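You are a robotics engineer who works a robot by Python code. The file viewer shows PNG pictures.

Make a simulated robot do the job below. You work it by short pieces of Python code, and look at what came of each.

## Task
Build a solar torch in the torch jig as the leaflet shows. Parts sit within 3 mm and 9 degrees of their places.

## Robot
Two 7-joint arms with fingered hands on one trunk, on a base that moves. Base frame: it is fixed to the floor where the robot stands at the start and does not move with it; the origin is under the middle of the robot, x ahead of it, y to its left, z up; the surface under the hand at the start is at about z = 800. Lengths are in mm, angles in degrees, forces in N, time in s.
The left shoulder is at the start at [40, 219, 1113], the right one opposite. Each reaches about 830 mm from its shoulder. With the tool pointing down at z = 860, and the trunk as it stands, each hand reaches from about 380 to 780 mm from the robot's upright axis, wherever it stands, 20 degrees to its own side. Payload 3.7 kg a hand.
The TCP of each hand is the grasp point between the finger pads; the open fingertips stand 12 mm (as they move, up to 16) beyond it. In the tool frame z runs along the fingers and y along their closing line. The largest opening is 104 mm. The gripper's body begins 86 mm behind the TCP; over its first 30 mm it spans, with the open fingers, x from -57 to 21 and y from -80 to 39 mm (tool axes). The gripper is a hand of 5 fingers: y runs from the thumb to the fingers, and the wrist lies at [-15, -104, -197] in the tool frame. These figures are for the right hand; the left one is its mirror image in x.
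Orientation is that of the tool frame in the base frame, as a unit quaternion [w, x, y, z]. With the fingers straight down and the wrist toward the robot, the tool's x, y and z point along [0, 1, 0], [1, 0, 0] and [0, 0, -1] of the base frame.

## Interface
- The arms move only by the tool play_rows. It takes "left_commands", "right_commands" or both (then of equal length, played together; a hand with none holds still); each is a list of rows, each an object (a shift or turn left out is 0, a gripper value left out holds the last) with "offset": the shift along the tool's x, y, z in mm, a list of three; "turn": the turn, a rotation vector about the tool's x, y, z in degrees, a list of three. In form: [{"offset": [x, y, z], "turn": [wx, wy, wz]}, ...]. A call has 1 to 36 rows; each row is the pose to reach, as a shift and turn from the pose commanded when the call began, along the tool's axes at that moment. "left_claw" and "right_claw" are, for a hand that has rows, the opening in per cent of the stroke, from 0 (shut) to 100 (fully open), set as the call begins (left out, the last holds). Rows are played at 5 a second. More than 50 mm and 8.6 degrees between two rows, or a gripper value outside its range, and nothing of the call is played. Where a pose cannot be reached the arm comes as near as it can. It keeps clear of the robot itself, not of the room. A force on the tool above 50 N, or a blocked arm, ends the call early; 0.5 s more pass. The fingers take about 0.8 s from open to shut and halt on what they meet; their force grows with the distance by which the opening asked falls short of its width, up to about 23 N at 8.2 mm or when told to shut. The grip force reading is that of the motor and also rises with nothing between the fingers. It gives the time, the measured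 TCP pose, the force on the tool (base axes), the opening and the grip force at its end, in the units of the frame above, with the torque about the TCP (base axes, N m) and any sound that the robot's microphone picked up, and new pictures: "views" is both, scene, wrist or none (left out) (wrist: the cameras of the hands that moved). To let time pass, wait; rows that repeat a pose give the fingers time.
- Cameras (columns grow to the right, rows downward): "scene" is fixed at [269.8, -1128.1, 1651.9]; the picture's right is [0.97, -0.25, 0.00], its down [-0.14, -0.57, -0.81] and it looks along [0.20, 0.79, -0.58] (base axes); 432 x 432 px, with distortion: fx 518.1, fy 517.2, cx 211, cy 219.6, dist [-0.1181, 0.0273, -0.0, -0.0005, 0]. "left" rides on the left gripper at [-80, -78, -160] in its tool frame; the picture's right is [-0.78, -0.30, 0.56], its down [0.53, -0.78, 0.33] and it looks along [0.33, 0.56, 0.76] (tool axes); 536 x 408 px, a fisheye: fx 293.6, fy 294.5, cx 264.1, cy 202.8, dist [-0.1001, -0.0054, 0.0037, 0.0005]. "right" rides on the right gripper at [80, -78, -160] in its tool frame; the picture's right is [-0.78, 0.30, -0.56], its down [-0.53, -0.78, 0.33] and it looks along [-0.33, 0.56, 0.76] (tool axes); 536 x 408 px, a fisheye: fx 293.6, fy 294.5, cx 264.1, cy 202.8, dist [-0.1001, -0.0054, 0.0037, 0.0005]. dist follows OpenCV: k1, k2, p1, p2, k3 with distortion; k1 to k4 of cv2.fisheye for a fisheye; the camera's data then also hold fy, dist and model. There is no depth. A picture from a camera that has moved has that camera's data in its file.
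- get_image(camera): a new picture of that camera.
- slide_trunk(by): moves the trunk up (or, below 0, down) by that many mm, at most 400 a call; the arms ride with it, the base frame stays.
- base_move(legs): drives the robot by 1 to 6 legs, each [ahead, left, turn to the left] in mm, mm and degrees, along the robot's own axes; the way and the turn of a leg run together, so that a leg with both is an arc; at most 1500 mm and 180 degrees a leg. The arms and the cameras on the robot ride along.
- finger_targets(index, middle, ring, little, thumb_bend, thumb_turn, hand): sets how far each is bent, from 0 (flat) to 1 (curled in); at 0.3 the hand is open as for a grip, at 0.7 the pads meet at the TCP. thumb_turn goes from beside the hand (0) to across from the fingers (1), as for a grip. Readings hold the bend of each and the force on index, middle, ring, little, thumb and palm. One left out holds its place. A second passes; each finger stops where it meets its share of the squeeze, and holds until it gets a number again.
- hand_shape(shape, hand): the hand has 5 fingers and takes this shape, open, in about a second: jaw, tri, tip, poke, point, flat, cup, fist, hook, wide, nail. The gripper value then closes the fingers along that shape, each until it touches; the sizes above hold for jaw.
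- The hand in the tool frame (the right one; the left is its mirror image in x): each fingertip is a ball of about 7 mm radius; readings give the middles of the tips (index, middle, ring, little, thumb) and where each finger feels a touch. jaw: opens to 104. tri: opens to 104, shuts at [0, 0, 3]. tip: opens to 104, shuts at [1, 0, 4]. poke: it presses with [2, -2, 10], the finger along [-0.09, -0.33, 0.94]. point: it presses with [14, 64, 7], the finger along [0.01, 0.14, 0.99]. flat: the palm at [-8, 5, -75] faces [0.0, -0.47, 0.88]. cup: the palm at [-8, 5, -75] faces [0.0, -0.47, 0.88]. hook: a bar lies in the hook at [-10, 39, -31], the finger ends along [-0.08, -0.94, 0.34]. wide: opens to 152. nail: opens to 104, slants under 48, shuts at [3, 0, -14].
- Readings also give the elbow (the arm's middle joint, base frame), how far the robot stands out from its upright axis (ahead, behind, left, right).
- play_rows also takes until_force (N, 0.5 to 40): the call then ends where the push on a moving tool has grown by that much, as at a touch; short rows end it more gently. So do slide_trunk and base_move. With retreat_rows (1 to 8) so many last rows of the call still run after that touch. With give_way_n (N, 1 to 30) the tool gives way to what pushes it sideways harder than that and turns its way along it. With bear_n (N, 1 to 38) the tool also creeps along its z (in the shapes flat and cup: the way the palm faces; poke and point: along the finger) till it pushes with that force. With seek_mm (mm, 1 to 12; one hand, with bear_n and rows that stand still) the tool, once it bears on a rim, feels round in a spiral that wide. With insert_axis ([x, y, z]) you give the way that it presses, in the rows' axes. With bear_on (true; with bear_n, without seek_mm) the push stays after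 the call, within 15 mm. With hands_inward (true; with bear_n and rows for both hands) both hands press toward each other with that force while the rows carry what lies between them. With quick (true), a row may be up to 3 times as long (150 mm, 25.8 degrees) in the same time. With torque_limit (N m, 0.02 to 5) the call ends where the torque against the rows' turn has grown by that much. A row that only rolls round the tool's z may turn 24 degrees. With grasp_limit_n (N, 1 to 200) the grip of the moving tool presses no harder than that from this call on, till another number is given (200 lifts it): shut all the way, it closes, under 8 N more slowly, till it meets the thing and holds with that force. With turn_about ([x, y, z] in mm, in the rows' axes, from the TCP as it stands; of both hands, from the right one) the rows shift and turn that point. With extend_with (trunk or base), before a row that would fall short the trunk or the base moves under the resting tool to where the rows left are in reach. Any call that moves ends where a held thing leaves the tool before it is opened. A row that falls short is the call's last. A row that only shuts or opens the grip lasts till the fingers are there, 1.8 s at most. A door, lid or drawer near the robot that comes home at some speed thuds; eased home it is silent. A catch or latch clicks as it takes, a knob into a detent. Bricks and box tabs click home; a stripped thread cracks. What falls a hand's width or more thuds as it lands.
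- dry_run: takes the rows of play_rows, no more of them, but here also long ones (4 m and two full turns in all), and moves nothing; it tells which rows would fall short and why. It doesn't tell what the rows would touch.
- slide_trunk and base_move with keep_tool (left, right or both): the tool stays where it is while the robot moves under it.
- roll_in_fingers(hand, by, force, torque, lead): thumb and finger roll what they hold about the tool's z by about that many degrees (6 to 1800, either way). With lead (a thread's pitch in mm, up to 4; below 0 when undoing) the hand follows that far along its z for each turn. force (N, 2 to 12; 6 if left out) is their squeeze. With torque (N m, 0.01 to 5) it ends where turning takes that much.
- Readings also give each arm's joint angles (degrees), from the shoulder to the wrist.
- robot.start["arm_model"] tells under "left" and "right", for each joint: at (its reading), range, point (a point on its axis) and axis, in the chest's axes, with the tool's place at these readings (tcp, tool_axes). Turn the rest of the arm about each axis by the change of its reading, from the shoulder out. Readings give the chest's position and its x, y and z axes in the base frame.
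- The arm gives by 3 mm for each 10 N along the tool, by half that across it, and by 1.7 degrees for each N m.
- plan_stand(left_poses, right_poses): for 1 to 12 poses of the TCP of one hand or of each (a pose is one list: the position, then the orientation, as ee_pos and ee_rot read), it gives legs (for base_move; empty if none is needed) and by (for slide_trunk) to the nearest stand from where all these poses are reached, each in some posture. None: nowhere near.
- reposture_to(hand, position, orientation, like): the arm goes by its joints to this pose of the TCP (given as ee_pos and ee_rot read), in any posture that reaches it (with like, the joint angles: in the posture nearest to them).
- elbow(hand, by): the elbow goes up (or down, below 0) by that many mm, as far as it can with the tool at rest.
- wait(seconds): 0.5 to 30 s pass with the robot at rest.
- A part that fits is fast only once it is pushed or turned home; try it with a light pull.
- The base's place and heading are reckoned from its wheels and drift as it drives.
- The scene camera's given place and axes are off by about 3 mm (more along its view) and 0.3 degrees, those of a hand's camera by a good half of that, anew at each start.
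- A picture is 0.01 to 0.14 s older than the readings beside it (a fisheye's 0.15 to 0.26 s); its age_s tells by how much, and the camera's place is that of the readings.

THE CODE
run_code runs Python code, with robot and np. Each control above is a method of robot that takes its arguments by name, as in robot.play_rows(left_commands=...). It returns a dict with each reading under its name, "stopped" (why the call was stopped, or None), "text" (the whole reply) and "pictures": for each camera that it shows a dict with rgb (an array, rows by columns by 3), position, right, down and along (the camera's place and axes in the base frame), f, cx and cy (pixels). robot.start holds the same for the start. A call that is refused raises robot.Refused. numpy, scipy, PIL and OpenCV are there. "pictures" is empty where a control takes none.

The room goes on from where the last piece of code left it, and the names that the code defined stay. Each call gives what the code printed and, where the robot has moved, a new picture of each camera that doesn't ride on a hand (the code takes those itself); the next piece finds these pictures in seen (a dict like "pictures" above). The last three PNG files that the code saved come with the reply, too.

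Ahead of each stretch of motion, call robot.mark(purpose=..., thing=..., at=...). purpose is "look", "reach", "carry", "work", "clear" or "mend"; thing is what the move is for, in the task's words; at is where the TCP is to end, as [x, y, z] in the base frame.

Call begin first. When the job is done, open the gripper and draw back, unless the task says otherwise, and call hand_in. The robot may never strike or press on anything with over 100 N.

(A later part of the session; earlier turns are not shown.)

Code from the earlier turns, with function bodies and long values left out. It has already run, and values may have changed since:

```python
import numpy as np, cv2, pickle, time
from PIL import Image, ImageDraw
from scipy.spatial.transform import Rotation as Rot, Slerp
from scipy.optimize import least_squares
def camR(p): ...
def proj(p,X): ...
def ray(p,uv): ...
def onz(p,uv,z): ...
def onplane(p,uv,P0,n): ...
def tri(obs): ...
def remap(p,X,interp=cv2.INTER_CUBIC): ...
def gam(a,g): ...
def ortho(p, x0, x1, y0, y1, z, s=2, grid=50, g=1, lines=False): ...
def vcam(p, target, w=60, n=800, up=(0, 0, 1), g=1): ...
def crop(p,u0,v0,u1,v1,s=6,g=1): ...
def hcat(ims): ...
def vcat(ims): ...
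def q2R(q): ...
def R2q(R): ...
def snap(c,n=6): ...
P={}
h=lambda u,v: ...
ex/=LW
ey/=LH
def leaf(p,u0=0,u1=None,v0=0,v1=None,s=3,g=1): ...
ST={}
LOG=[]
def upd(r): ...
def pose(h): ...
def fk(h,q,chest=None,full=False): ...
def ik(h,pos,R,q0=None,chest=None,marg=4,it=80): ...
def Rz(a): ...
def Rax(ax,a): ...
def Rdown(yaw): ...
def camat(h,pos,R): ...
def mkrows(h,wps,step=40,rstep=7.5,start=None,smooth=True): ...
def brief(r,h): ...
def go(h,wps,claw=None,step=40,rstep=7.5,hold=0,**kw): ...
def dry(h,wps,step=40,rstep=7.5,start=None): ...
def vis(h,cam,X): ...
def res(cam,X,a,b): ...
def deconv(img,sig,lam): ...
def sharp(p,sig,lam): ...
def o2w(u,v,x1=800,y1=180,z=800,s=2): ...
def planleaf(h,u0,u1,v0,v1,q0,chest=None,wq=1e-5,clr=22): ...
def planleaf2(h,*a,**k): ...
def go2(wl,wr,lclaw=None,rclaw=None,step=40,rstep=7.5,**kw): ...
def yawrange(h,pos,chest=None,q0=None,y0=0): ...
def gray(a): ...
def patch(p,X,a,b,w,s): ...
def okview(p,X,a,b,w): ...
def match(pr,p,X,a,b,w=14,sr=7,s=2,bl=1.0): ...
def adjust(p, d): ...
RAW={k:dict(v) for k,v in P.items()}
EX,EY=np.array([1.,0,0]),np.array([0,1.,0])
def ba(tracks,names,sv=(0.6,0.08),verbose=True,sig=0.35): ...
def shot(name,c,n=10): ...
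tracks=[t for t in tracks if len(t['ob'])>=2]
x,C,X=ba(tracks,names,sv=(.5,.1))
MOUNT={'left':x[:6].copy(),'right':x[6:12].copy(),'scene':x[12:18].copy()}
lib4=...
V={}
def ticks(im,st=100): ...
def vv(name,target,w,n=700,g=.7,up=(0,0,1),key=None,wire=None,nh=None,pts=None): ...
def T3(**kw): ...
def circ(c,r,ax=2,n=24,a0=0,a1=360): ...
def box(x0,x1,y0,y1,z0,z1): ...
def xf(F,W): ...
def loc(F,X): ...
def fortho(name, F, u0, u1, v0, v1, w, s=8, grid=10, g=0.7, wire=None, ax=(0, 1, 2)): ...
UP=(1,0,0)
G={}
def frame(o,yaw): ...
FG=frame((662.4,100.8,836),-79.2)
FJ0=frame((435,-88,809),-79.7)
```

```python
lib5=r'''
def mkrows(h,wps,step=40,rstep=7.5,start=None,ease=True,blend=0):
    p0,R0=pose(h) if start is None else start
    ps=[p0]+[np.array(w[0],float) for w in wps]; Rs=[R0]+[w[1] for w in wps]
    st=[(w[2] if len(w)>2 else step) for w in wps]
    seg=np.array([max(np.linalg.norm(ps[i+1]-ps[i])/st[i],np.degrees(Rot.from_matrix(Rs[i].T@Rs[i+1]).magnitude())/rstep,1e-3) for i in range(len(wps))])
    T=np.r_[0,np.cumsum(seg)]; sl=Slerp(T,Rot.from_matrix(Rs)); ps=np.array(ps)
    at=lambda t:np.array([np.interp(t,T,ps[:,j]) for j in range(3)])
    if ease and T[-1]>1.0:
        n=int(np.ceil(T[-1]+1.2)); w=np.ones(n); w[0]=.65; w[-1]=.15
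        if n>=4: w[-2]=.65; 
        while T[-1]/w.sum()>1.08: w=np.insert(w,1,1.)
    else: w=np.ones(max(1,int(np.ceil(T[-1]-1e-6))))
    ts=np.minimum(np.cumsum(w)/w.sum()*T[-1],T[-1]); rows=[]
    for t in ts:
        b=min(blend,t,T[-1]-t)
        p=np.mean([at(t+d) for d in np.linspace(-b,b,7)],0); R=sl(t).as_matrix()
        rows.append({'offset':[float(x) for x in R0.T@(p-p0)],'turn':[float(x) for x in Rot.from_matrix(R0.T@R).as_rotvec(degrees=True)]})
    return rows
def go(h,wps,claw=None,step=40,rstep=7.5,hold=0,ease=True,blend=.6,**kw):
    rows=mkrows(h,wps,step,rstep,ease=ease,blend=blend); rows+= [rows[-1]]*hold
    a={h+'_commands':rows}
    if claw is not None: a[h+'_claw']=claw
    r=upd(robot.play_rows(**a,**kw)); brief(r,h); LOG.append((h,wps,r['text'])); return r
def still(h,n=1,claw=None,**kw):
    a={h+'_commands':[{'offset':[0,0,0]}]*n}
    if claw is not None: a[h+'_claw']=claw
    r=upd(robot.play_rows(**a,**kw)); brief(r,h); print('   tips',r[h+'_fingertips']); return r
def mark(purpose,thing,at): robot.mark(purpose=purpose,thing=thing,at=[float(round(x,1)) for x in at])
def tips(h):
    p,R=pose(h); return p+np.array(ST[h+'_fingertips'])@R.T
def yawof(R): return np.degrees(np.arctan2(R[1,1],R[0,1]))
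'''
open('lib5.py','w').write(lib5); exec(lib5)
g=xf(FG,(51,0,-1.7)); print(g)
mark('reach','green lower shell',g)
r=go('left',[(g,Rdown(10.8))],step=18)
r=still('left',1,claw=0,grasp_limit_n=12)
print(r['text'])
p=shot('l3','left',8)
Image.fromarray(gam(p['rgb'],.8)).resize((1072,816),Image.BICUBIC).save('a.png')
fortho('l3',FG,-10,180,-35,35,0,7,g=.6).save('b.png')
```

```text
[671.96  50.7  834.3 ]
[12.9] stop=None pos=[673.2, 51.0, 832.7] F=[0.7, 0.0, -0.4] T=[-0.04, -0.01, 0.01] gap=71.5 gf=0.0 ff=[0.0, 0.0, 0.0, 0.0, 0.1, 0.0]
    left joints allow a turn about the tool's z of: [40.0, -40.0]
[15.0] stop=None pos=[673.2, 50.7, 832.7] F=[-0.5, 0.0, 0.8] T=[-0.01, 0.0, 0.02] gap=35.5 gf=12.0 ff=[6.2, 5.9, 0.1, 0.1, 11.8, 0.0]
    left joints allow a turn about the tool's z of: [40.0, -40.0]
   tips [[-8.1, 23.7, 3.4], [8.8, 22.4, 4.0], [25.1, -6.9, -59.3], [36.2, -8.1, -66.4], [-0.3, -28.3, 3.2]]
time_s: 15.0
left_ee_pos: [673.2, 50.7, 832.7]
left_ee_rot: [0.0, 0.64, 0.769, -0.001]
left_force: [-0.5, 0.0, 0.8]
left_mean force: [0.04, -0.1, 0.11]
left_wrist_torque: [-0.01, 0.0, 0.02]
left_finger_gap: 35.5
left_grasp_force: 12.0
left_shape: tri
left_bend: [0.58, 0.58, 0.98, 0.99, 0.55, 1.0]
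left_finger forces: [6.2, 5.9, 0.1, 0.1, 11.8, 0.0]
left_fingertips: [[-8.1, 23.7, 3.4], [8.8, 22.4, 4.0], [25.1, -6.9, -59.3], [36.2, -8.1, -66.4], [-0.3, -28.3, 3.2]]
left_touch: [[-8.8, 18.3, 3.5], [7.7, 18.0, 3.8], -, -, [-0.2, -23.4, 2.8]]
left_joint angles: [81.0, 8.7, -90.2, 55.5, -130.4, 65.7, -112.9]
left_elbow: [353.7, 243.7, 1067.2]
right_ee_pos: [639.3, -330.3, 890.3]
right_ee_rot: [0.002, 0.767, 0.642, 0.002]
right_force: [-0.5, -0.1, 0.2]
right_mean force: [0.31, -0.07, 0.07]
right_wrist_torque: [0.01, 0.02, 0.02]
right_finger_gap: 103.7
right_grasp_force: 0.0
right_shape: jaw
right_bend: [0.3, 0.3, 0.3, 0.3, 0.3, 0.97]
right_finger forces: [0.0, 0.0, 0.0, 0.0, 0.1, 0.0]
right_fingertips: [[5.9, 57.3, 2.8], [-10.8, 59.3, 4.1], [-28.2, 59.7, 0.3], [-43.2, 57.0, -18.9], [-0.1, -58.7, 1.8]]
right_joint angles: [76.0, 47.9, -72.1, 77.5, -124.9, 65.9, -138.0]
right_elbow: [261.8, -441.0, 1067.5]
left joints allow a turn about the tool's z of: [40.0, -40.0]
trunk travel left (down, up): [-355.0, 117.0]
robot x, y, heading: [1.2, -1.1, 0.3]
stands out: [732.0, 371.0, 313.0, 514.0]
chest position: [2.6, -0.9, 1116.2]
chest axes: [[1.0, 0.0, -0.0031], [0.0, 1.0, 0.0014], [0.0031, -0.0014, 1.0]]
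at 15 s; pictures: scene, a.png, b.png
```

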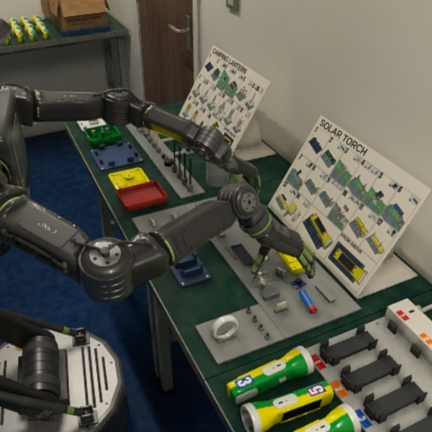

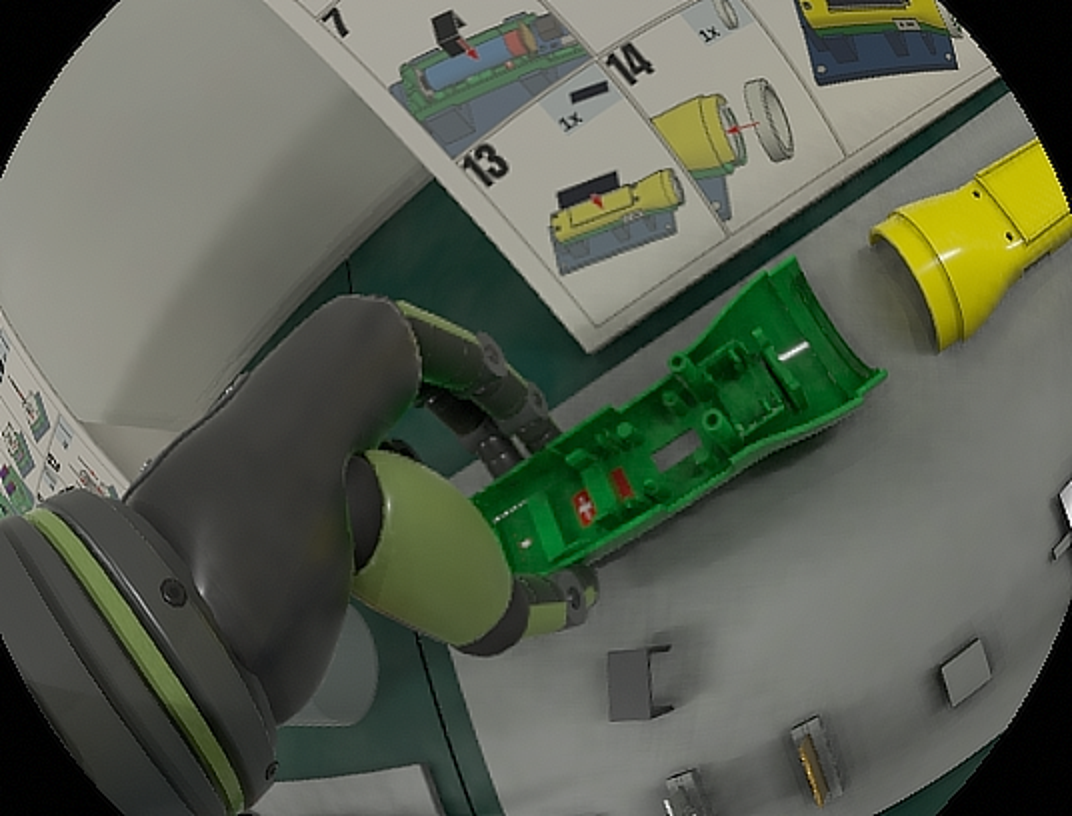

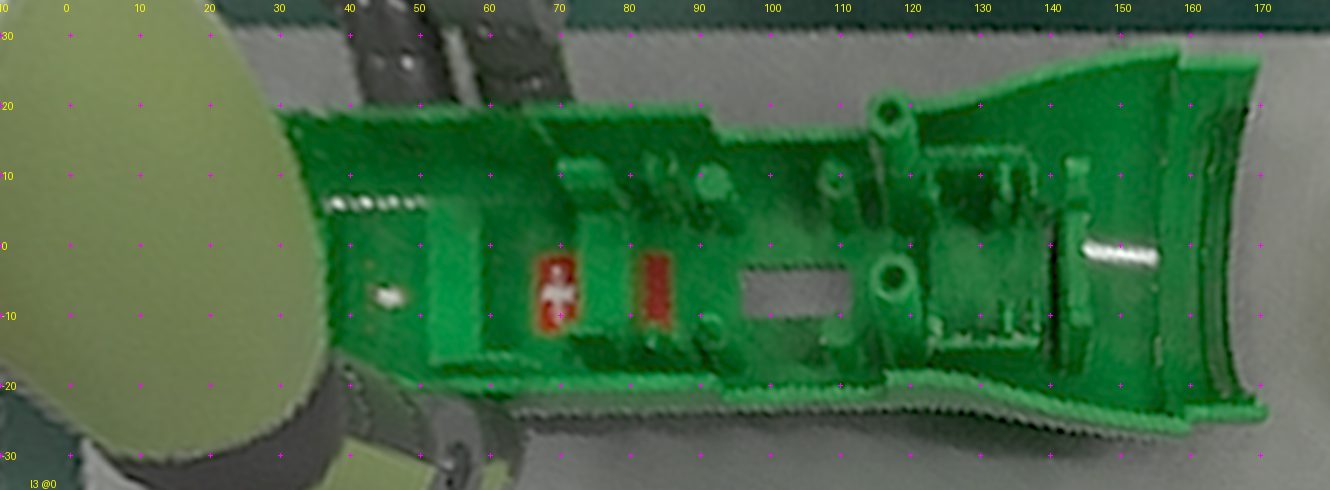

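```python
lib6=r'''
def inv(F): return (-F[1].T@F[0],F[1].T)
def mul(A,B): return (A[0]+A[1]@B[0],A[1]@B[1])
def frame(o,yaw): return (np.array(o,float),Rz(yaw))
def shift(F,d,yaw=0): return mul(F,(np.array(d,float),Rz(yaw)))
def up(F,dz): return (F[0]+np.array([0,0,dz]),F[1])
'''
open('lib6.py','w').write(lib6); exec(lib6)
FG2=shift(FG,(0.7,-1.2,0),0.85)
H=mul(inv(pose('left')),FG2)
FJ=shift(FJ0,(6,4.2,35.3))
tgt=mul(FJ,inv(H)); print(tgt[0],yawof(tgt[1]))
mark('carry','green lower shell',tgt[0])
p0,R0=pose('left')
hov=up(tgt,23)
r=go('left',[(p0+[0,0,45],R0,20),(p0+[-20,-15,62],R0,30),(hov[0]+[15,15,28],hov[1]),(hov[0],hov[1],20)],hold=1)
print(r['left_fingertips'],r['left_touch'])
p=shot('l4','left',12); shot('r2b','right',12)
Image.fromarray(gam(p['rgb'],.7)).resize((1072,816),Image.BICUBIC).save('a.png')
Fs=mul(pose('left'),H)
vcat([fortho('l4',Fs,-10,180,-35,35,0,7,g=.6),fortho('l4',FJ0,-25,165,-45,50,0,7,g=.5)]).save('b.png')
Image.fromarray(gam(P['r2b']['rgb'],.7)).resize((1072,816),Image.BICUBIC).save('c.png')
```

```text
[ 450.89 -142.61  841.  ] 9.11212603577905
[18.3] stop=None pos=[451.1, -143.3, 865.9] F=[0.1, 0.2, -0.9] T=[0.02, 0.0, 0.01] gap=35.2 gf=11.8 ff=[6.0, 5.8, 0.0, 0.1, 11.9, 0.1]
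    left joints allow a turn about the tool's z of: [80.0, -40.0]
[[-8.1, 23.7, 3.4], [8.8, 22.4, 4.0], [24.5, -5.1, -64.8], [36.5, -5.4, -70.3], [-0.3, -28.3, 3.2]] [[-8.9, 17.7, 4.3], [8.8, 17.5, 4.1], None, None, [0.1, -23.5, 3.3]]
at 18 s; pictures: scene, a.png, b.png, c.png
```

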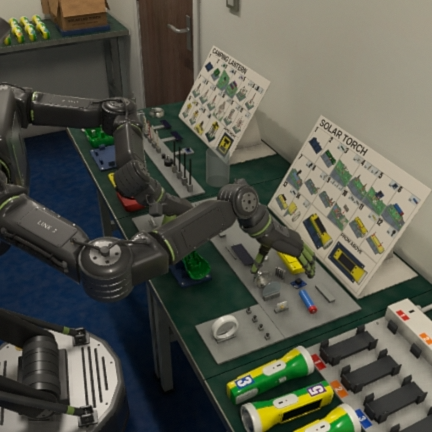

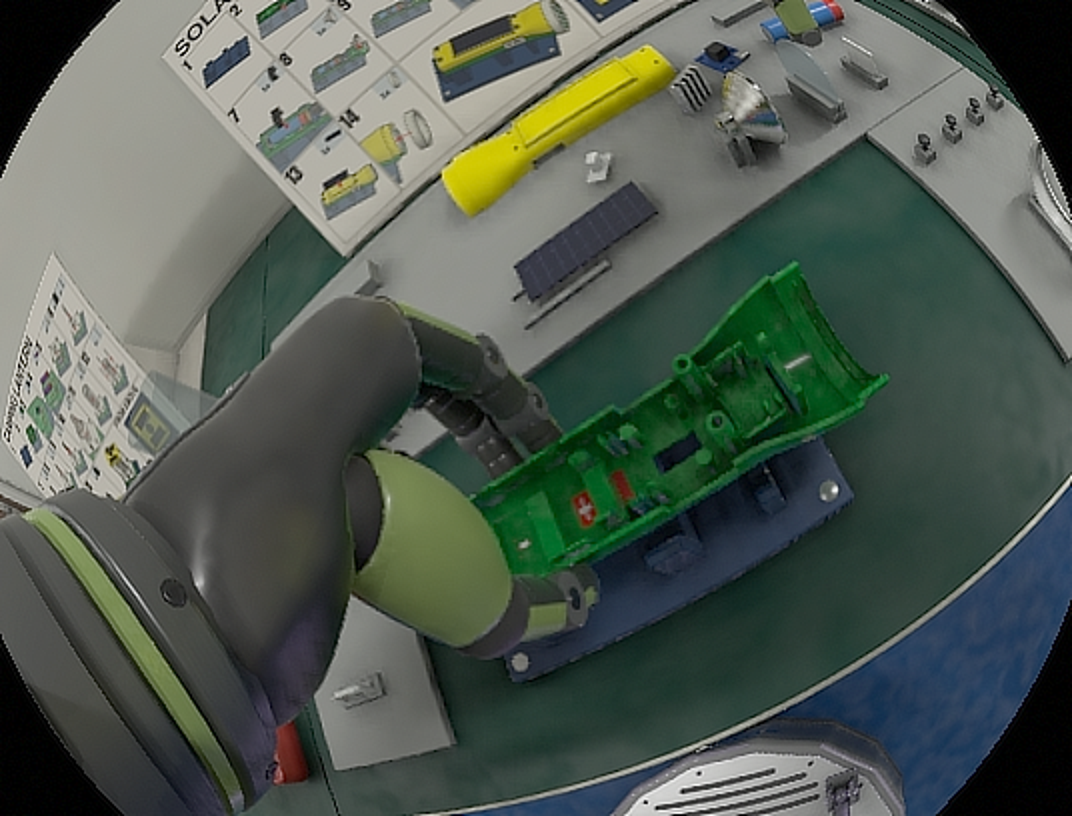

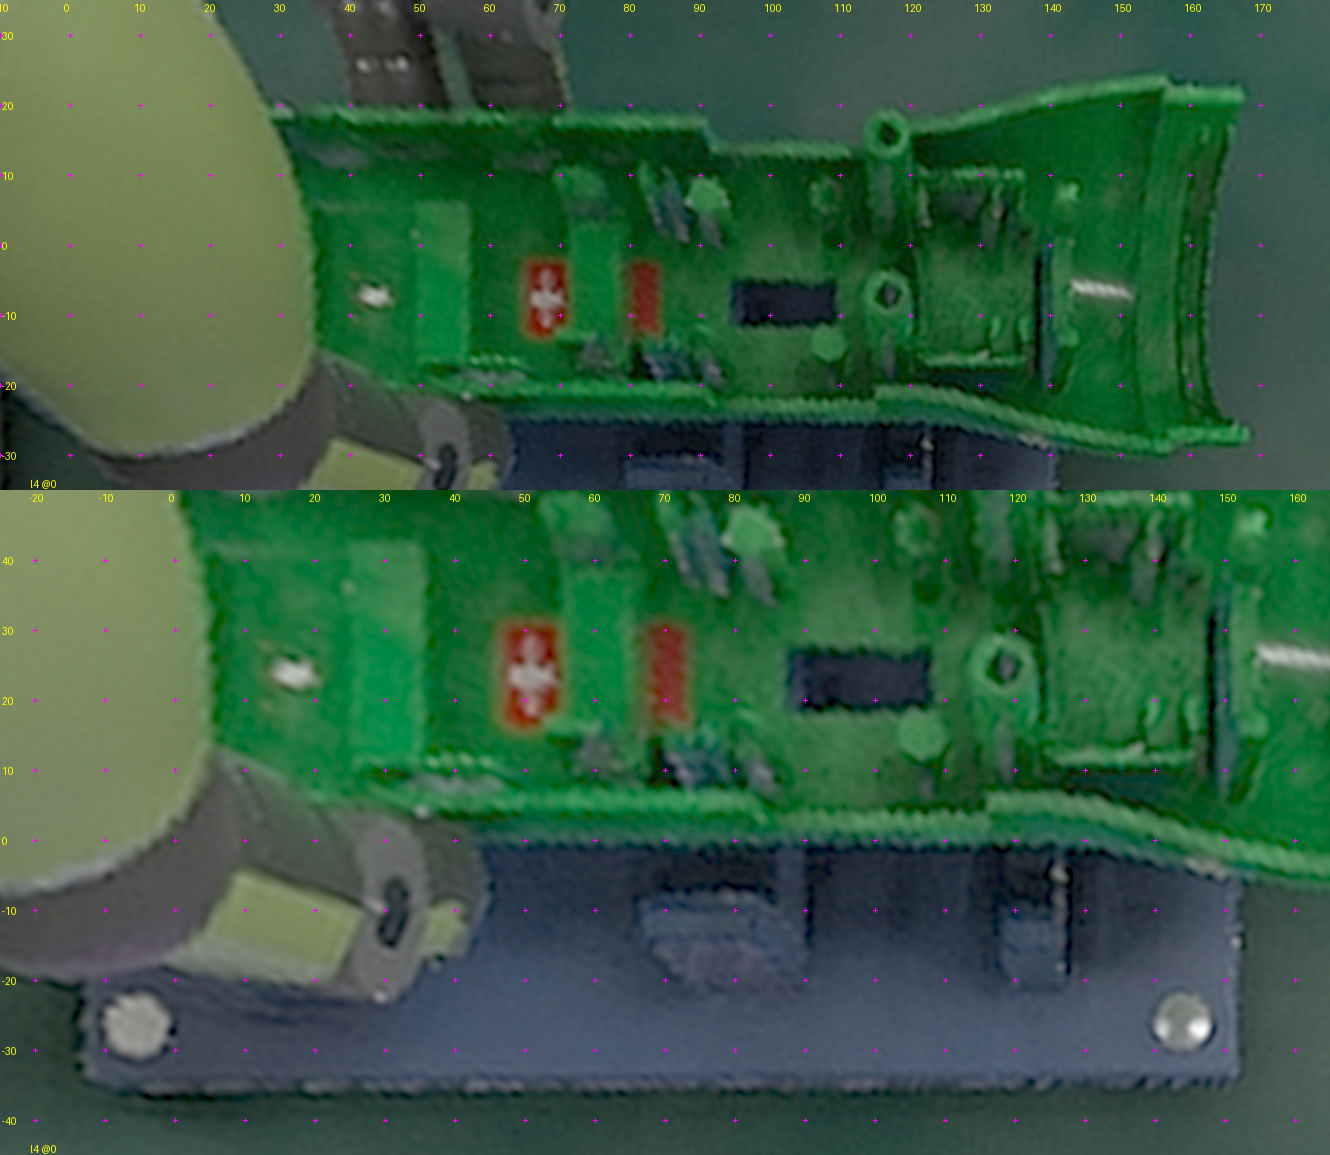

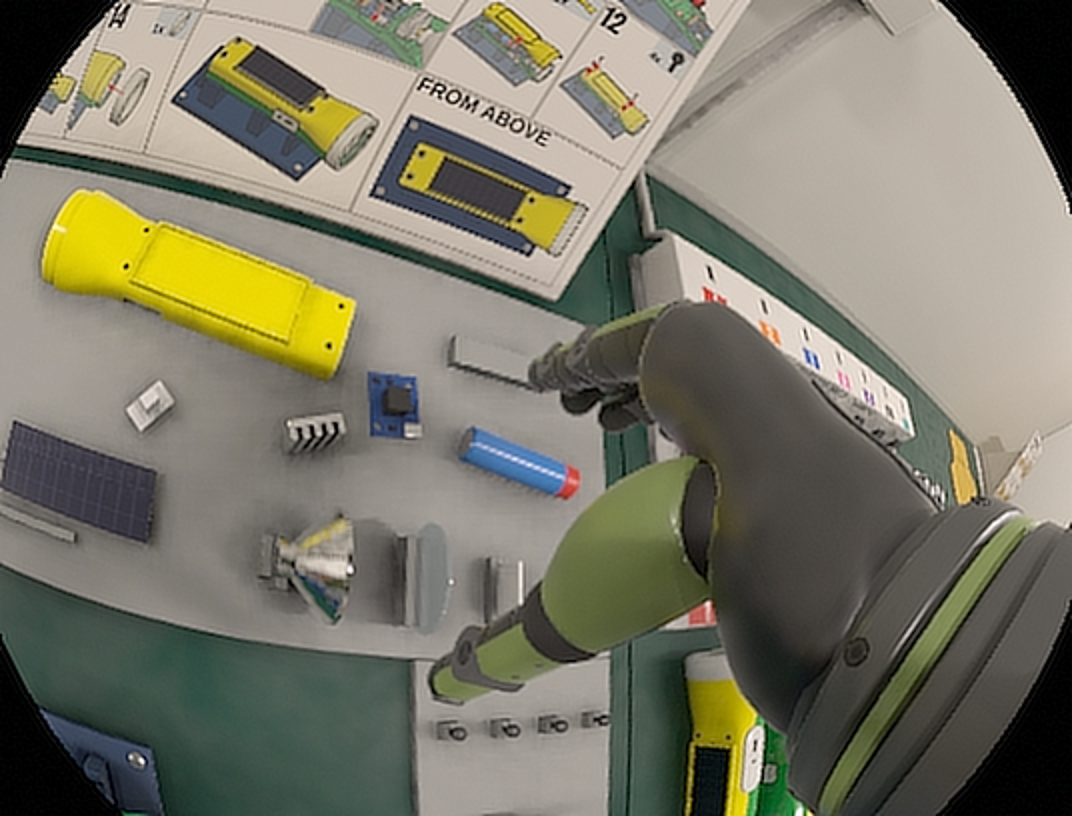

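```python
FJ=shift(FJ0,(6.3,5.0,35.3))
# sag: pitch about the grip line
piv=np.array([50.3,0,-6]); Rp=Rax((0,1,0),2.3)
H2=mul(H,(piv-Rp@piv,Rp))
tgt=mul(FJ,inv(H2)); print(tgt[0],yawof(tgt[1]))
r=go('left',[(tgt[0]+[0,0,14],tgt[1],10),(tgt[0]+[0,0,-4],tgt[1],3)],until_force=3,ease=False,blend=0)
print(r['left_touch'])
p=shot('l5','left',12)
vcat([fortho('l5',FJ,-10,180,-48,35,0,7,g=.6),fortho('l5',FJ0,-25,165,-45,20,0,7,g=.5)]).save('b.png')
```

```text
[ 451.71 -142.65  841.01] 9.109550424924167
[20.8] stop=stopped in row 8 (left hand): the force on the tool changed by as much as was asked; the commanded pose now lies on the row's line, as far along as the tool got pos=[451.9, -144.4, 838.7] F=[0.3, -0.4, 1.1] T=[-0.01, -0.03, 0.03] gap=35.2 gf=12.2 ff=[6.2, 6.3, 0.0, 0.0, 12.0, 0.1]
    left joints allow a turn about the tool's z of: [80.0, -40.0] | stopped in row 8 (left hand): the force on the tool changed by as much as was asked; the commanded pose now lies on the row's line, as far along as the tool got
[[-9.1, 18.5, 4.1], [9.3, 16.5, 3.9], None, None, [0.5, -23.2, 2.1]]
at 21 s; pictures: scene, b.png
```

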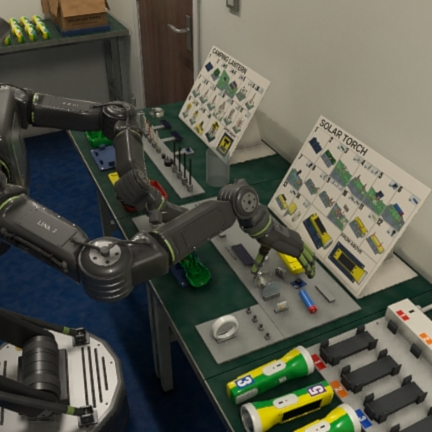

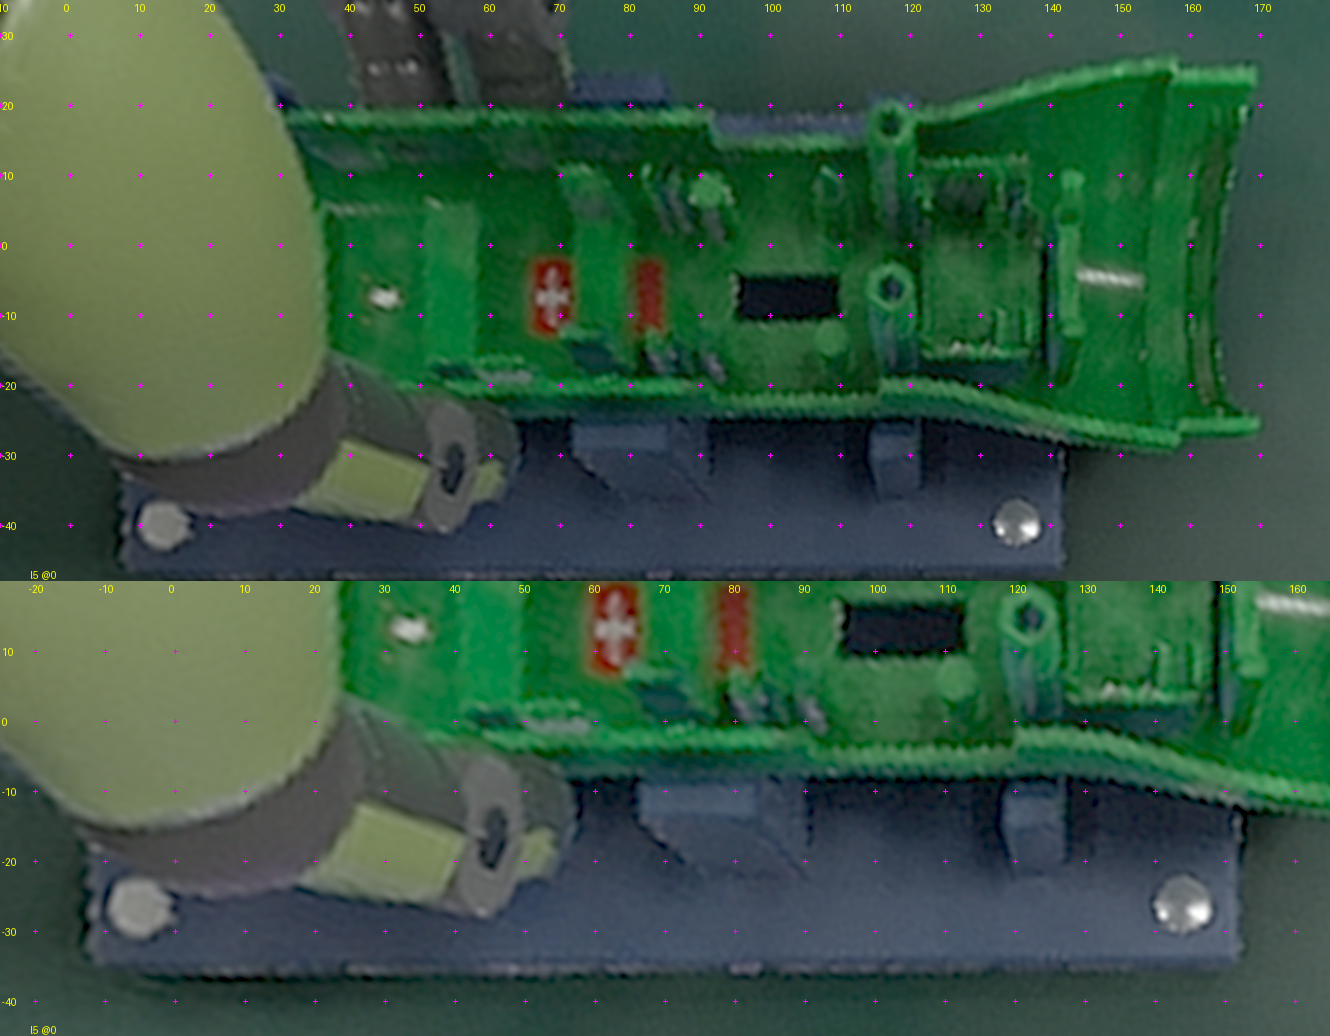

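```python
mark('work','green lower shell',pose('left')[0])
r=still('left',4,bear_n=8)
print(r['left_touch'],r.get('left_mean force'))
p=shot('l6','left',8)
fortho('l6',FJ,-10,180,-48,35,0,7,g=.6).save('b.png')
```

```text
[21.8] stop=None pos=[453.7, -143.7, 838.1] F=[0.5, 1.9, 7.0] T=[0.01, -0.01, 0.05] gap=34.7 gf=12.0 ff=[8.0, 5.8, 0.0, 0.0, 12.3, 0.0]
    left joints allow a turn about the tool's z of: [80.0, -40.0]
   tips [[-7.5, 22.3, 3.9], [8.8, 22.4, 4.0], [25.2, -4.1, -65.0], [37.5, -4.9, -71.4], [0.2, -29.4, 3.0]]
[[-8.7, 17.3, 4.9], [9.4, 17.0, 3.4], None, None, [0.6, -24.8, 3.0]] [1.53, 0.59, 5.28]
at 22 s; pictures: scene, b.png
```

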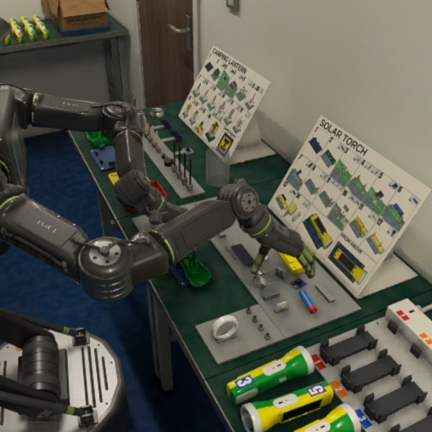

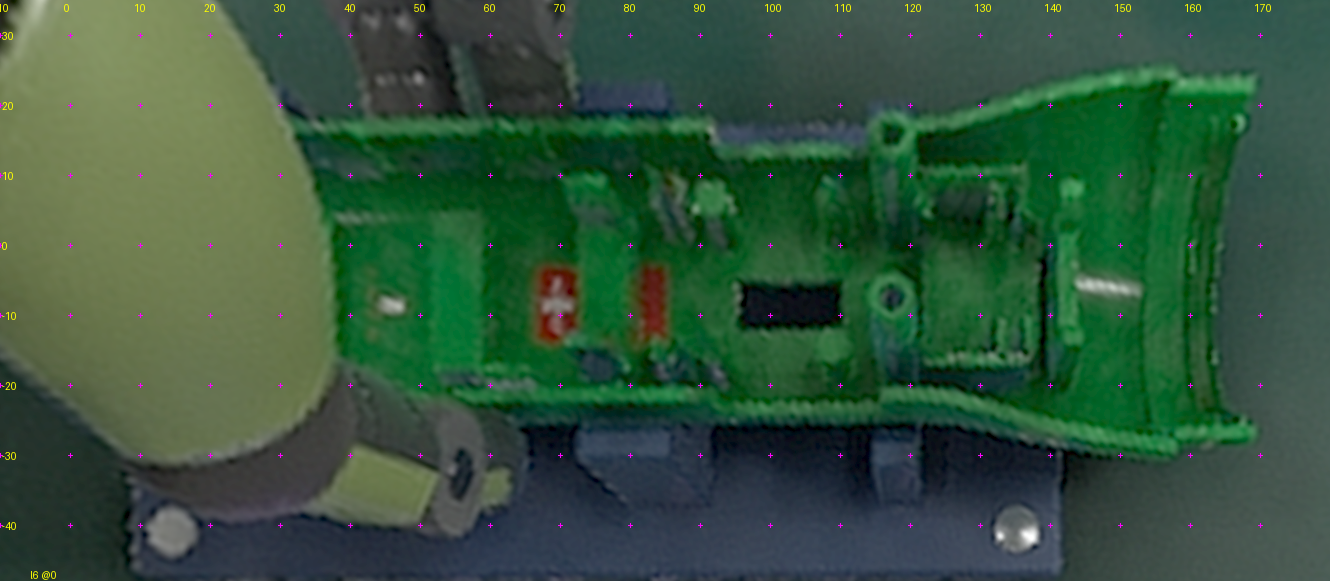

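```python
p0,R0=pose('left')
mark('clear','green lower shell',p0+[0,0,50])
r=still('left',2,claw=56)
p0,R0=pose('left')
r=go('left',[(p0+[0,0,35],R0,18),((470,-110,890),Rdown(10))],hold=1)
p=shot('l7','left',14)
Image.fromarray(gam(p['rgb'],.7)).resize((1072,816),Image.BICUBIC).save('a.png')
fortho('l7',FJ,-15,175,-48,35,0,7,g=.6).save('b.png')
c=(651,-187,813)
hcat([vv(n,c,36,450,.9,(1,0,0) if n[0]=='r' else (0,0,1)) for n in('r2','l4','l7')]).save('c.png')
```

```text
[24.4] stop=None pos=[454.2, -143.2, 838.6] F=[-0.7, -0.5, 0.4] T=[-0.02, 0.01, -0.01] gap=58.5 gf=0.0 ff=[0.0, 0.1, 0.0, 0.0, 0.0, 0.1]
    left joints allow a turn about the tool's z of: [80.0, -40.0]
   tips [[-8.6, 36.3, 3.9], [8.7, 35.3, 4.6], [24.8, -6.7, -56.6], [37.2, -7.4, -62.9], [-0.1, -37.5, 3.2]]
[25.9] stop=None pos=[467.4, -110.6, 886.7] F=[-0.6, 0.9, 0.4] T=[0.02, 0.0, 0.02] gap=58.6 gf=0.2 ff=[0.1, 0.1, 0.1, 0.1, 0.1, 0.0]
    left joints allow a turn about the tool's z of: [80.0, -60.0]
at 26 s; pictures: scene, a.png, b.png, c.png
```

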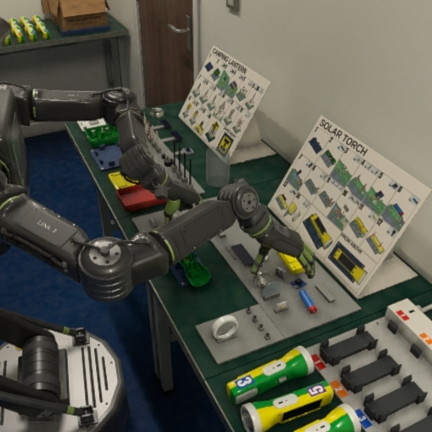

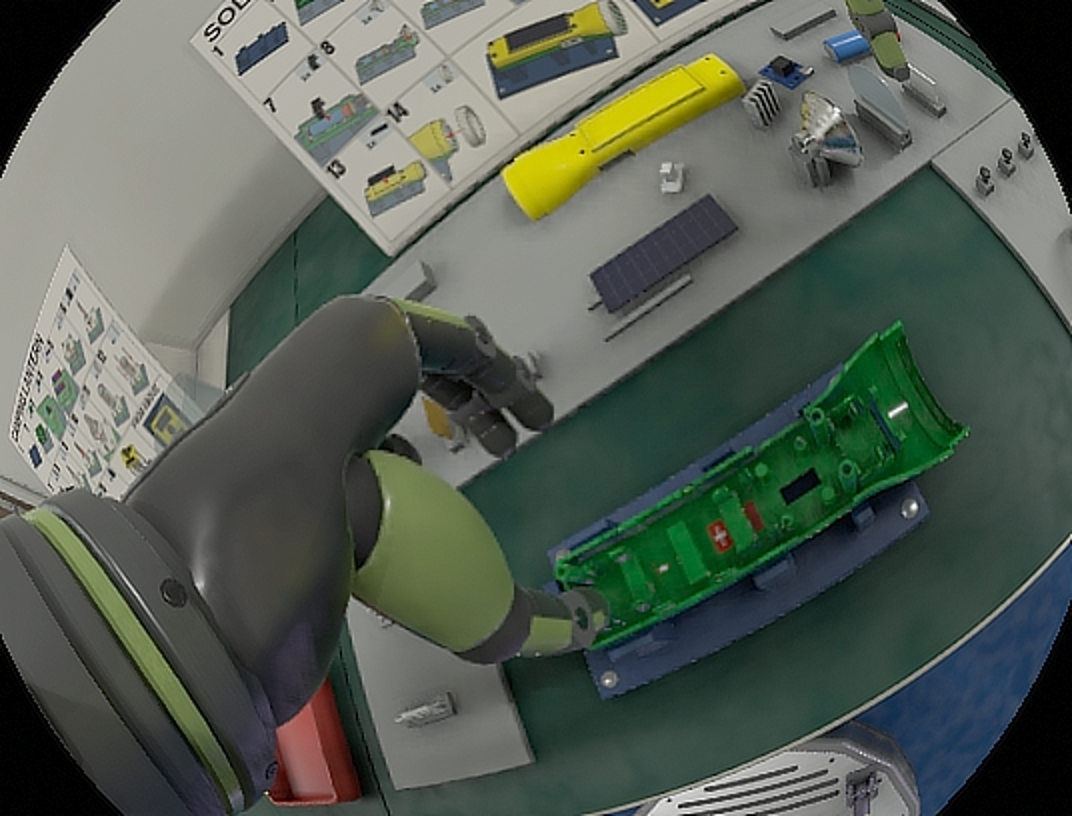

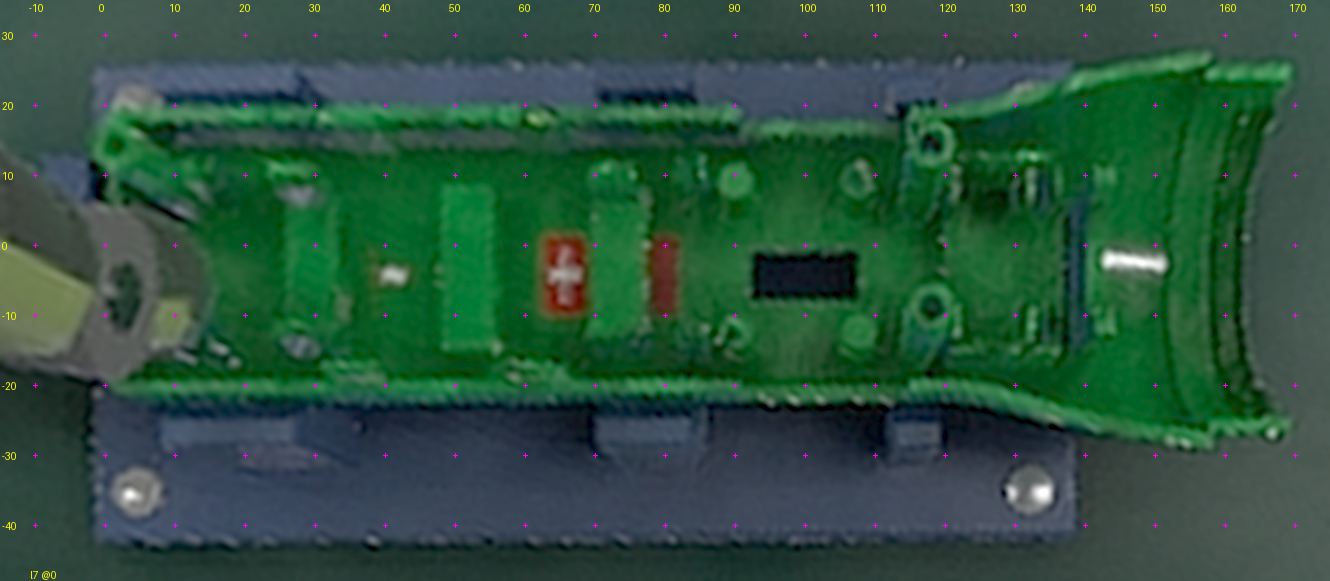

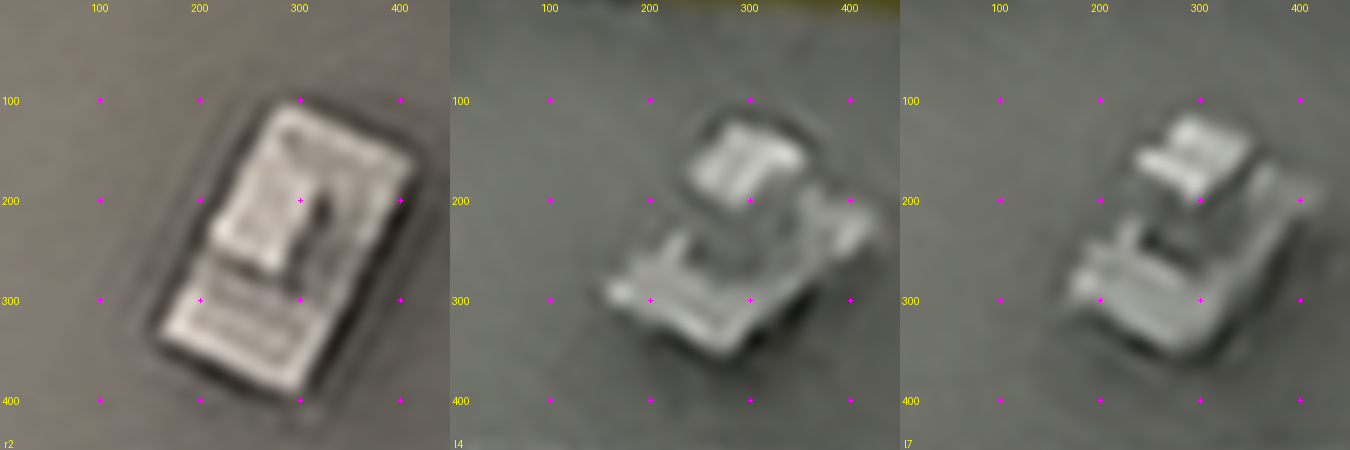

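```python
for k,o in dict(nl=dict(r2=(160,338),l4=(155,292),l7=(168,292)),nr=dict(r2=(303,396),l4=(275,352),l7=(290,352)),fr=dict(r2=(416,161),l4=(430,215),l7=(425,190)),
   top=dict(r2=(268,205),l4=(297,162),l7=(293,157)),topnl=dict(r2=(208,235),l4=(238,175),l7=(235,160)),topnr=dict(r2=(277,270),l4=(290,205),l7=(298,198))).items():
    print(k,*T3(**o))
# register views against the known tracks
for j,t in enumerate(tracks): t['X']=X[j].copy()
def addview(name,extra=(),cmin=.85):
    p=P[name]; n=0
    for t in tracks:
        t['ob']=[o for o in t['ob'] if o[0]!=name]
        a,b=(ex,ey) if t['pl']=='leaf' else (EX,EY); w=14 if t['pl']=='leaf' else 9
        if t.get('dead') or not okview(p,t['X'],a,b,w): continue
        rn,ruv=t['ob'][0]; ref=P[rn]; Xr=onplane(ref,ruv,t['X'],np.cross(a,b))
        uv,c,an=match(ref,p,Xr,a,b,w,4,2 if t['pl']=='leaf' else 3,1. if t['pl']=='leaf' else .7)
        if uv is not None and c>cmin and an>.15: t['ob'].append((name,uv)); n+=1
    return n
def refine(name,sv=(.6,.12),pr=True):
    ob=[(t['X'],o[1]) for t in tracks for o in t['ob'] if o[0]==name]
    base=adjust(RAW[name],MOUNT[RAW[name]['cam']])
    if not ob: return
    Xs=np.array([o[0] for o in ob]); U=np.array([o[1] for o in ob])
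    f=lambda d:np.r_[((proj(adjust(base,d),Xs)-U)/.4).ravel(),d[:3]/sv[0],d[3:]/sv[1]]
    o=least_squares(f,np.zeros(6),loss='soft_l1'); e0=np.median(np.linalg.norm(proj(base,Xs)-U,axis=1))
    P[name]=adjust(base,o.x)
    if pr: print(name,len(ob),'before %.2f after %.2f'%(e0,np.median(np.linalg.norm(proj(P[name],Xs)-U,axis=1))),o.x)
for n in['l3','l4','l5','l7','r2b']:
    addview(n); refine(n)
print([ (t['name'],[o[0] for o in t['ob']]) for t in tracks if 'name' in t])
```

```text
nl [ 641.65 -182.8   813.73] [10.68, 9.42, 7.26]
nr [ 636.67 -193.31  812.9 ] [1.42, 5.56, 5.54]
fr [ 655.19 -202.83  813.42] [2.91, 4.4, 3.93]
top [ 649.72 -192.56  821.48] [4.8, 7.02, 3.75]
topnl [ 647.51 -188.14  822.04] [7.32, 14.21, 11.96]
topnr [ 644.44 -193.15  821.66] [3.37, 7.72, 7.33]
l3 21 before 1.39 after 0.10 [-0.7   0.81 -0.69 -0.09 -0.03 -0.06]
l4 55 before 0.90 after 0.13 [-0.3   1.64 -0.81  0.19  0.04 -0.2 ]
l5 47 before 0.62 after 0.11 [-0.06  0.5  -0.26 -0.03 -0.08 -0.02]
l7 50 before 0.43 after 0.10 [ 0.32  0.58 -0.26 -0.03 -0.02 -0.05]
r2b 51 before 0.60 after 0.06 [-0.28  0.15 -0.4   0.02 -0.06 -0.01]
[('mcA', ['left0', 'right0', 'scene0']), ('mcB', ['r2', 'right0', 'left0', 'scene0', 'l4', 'l5', 'l7', 'r2b']), ('mcC', ['left0', 'right0', 'scene0', 'l5']), ('mcD', ['right0', 'scene0', 'left0']), ('b1', ['right0', 'left0', 'scene0', 'r2b']), ('b2', ['left0', 'right0', 'scene0']), ('b3', ['right0', 'left0', 'scene0', 'l4', 'l5', 'l7']), ('b4', ['left0', 'right0']), ('mcE', ['left0', 'scene0', 'l7']), ('mcG', ['right0', 'scene0']), ('board', ['r2', 'right0', 'r2b']), ('yh1', ['r2', 'left0', 'right0', 'l3', 'r2b']), ('yh2', ['r2', 'right0', 'left0', 'r2b'])]
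at 26 s; pictures: none, as the robot has not moved
```

```python
def Rt(yaw,t=0,roll=0): return Rdown(yaw)@Rax((1,0,0),-t)@Rax((0,1,0),roll)
mark('reach','white switch slider',(649,-192.7,820))
r=upd(robot.hand_shape(shape='tip',hand='right')); print(r['right_fingertips'],r['right_bend'])
r=go('right',[((646,-230,888),Rt(-22)),((649,-192.7,848),Rt(-27.2),25)],claw=20,hold=1)
print(r['right_fingertips'],r['right_bend'])
p=shot('r3','right',14); shot('l8','left',10); shot('s1','scene',4)
for n in('r3','l8'): addview(n); refine(n)
Image.fromarray(gam(p['rgb'],.8)).resize((1072,816),Image.BICUBIC).save('a.png')
tp=tips('right')
hcat([vv(n,(645,-192,870),150,700,.6,pts=tp) for n in('l8','s1')]).save('b.png')
hcat([vv(n,(649,-192.7,830),70,700,.8,pts=tp,up=(1,0,0)) for n in('r3',)]+[vv('r3',c,36,700,.9,(1,0,0),key='r3z')]).save('c.png')
```

```text
[[-0.7, 58.3, 2.9], [-9.0, -3.7, -43.8], [-25.5, -7.8, -51.7], [-35.8, -8.9, -55.7], [-0.1, -58.7, 1.8]] [0.31, 0.91, 0.93, 0.92, 0.33, 0.97]
[28.7] stop=None pos=[648.9, -190.1, 849.7] F=[0.1, 0.4, 0.1] T=[0.0, -0.01, -0.02] gap=19.4 gf=0.1 ff=[0.1, 0.0, 0.0, 0.0, 0.0, 0.0]
    right joints allow a turn about the tool's z of: [50.0, -50.0]
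[[-0.5, 13.4, 3.9], [-8.4, -4.6, -47.1], [-25.2, -6.6, -55.7], [-37.1, -7.3, -62.1], [0.0, -17.1, 2.1]] [0.64, 0.93, 0.95, 0.96, 0.62, 1.0]
r3 60 before 2.02 after 0.08 [ 1.27  0.16 -0.36  0.07  0.15  0.07]
l8 18 before 0.41 after 0.07 [ 0.69  0.52 -0.37 -0.03 -0.02 -0.05]
at 29 s; pictures: scene, a.png, b.png, c.png
```

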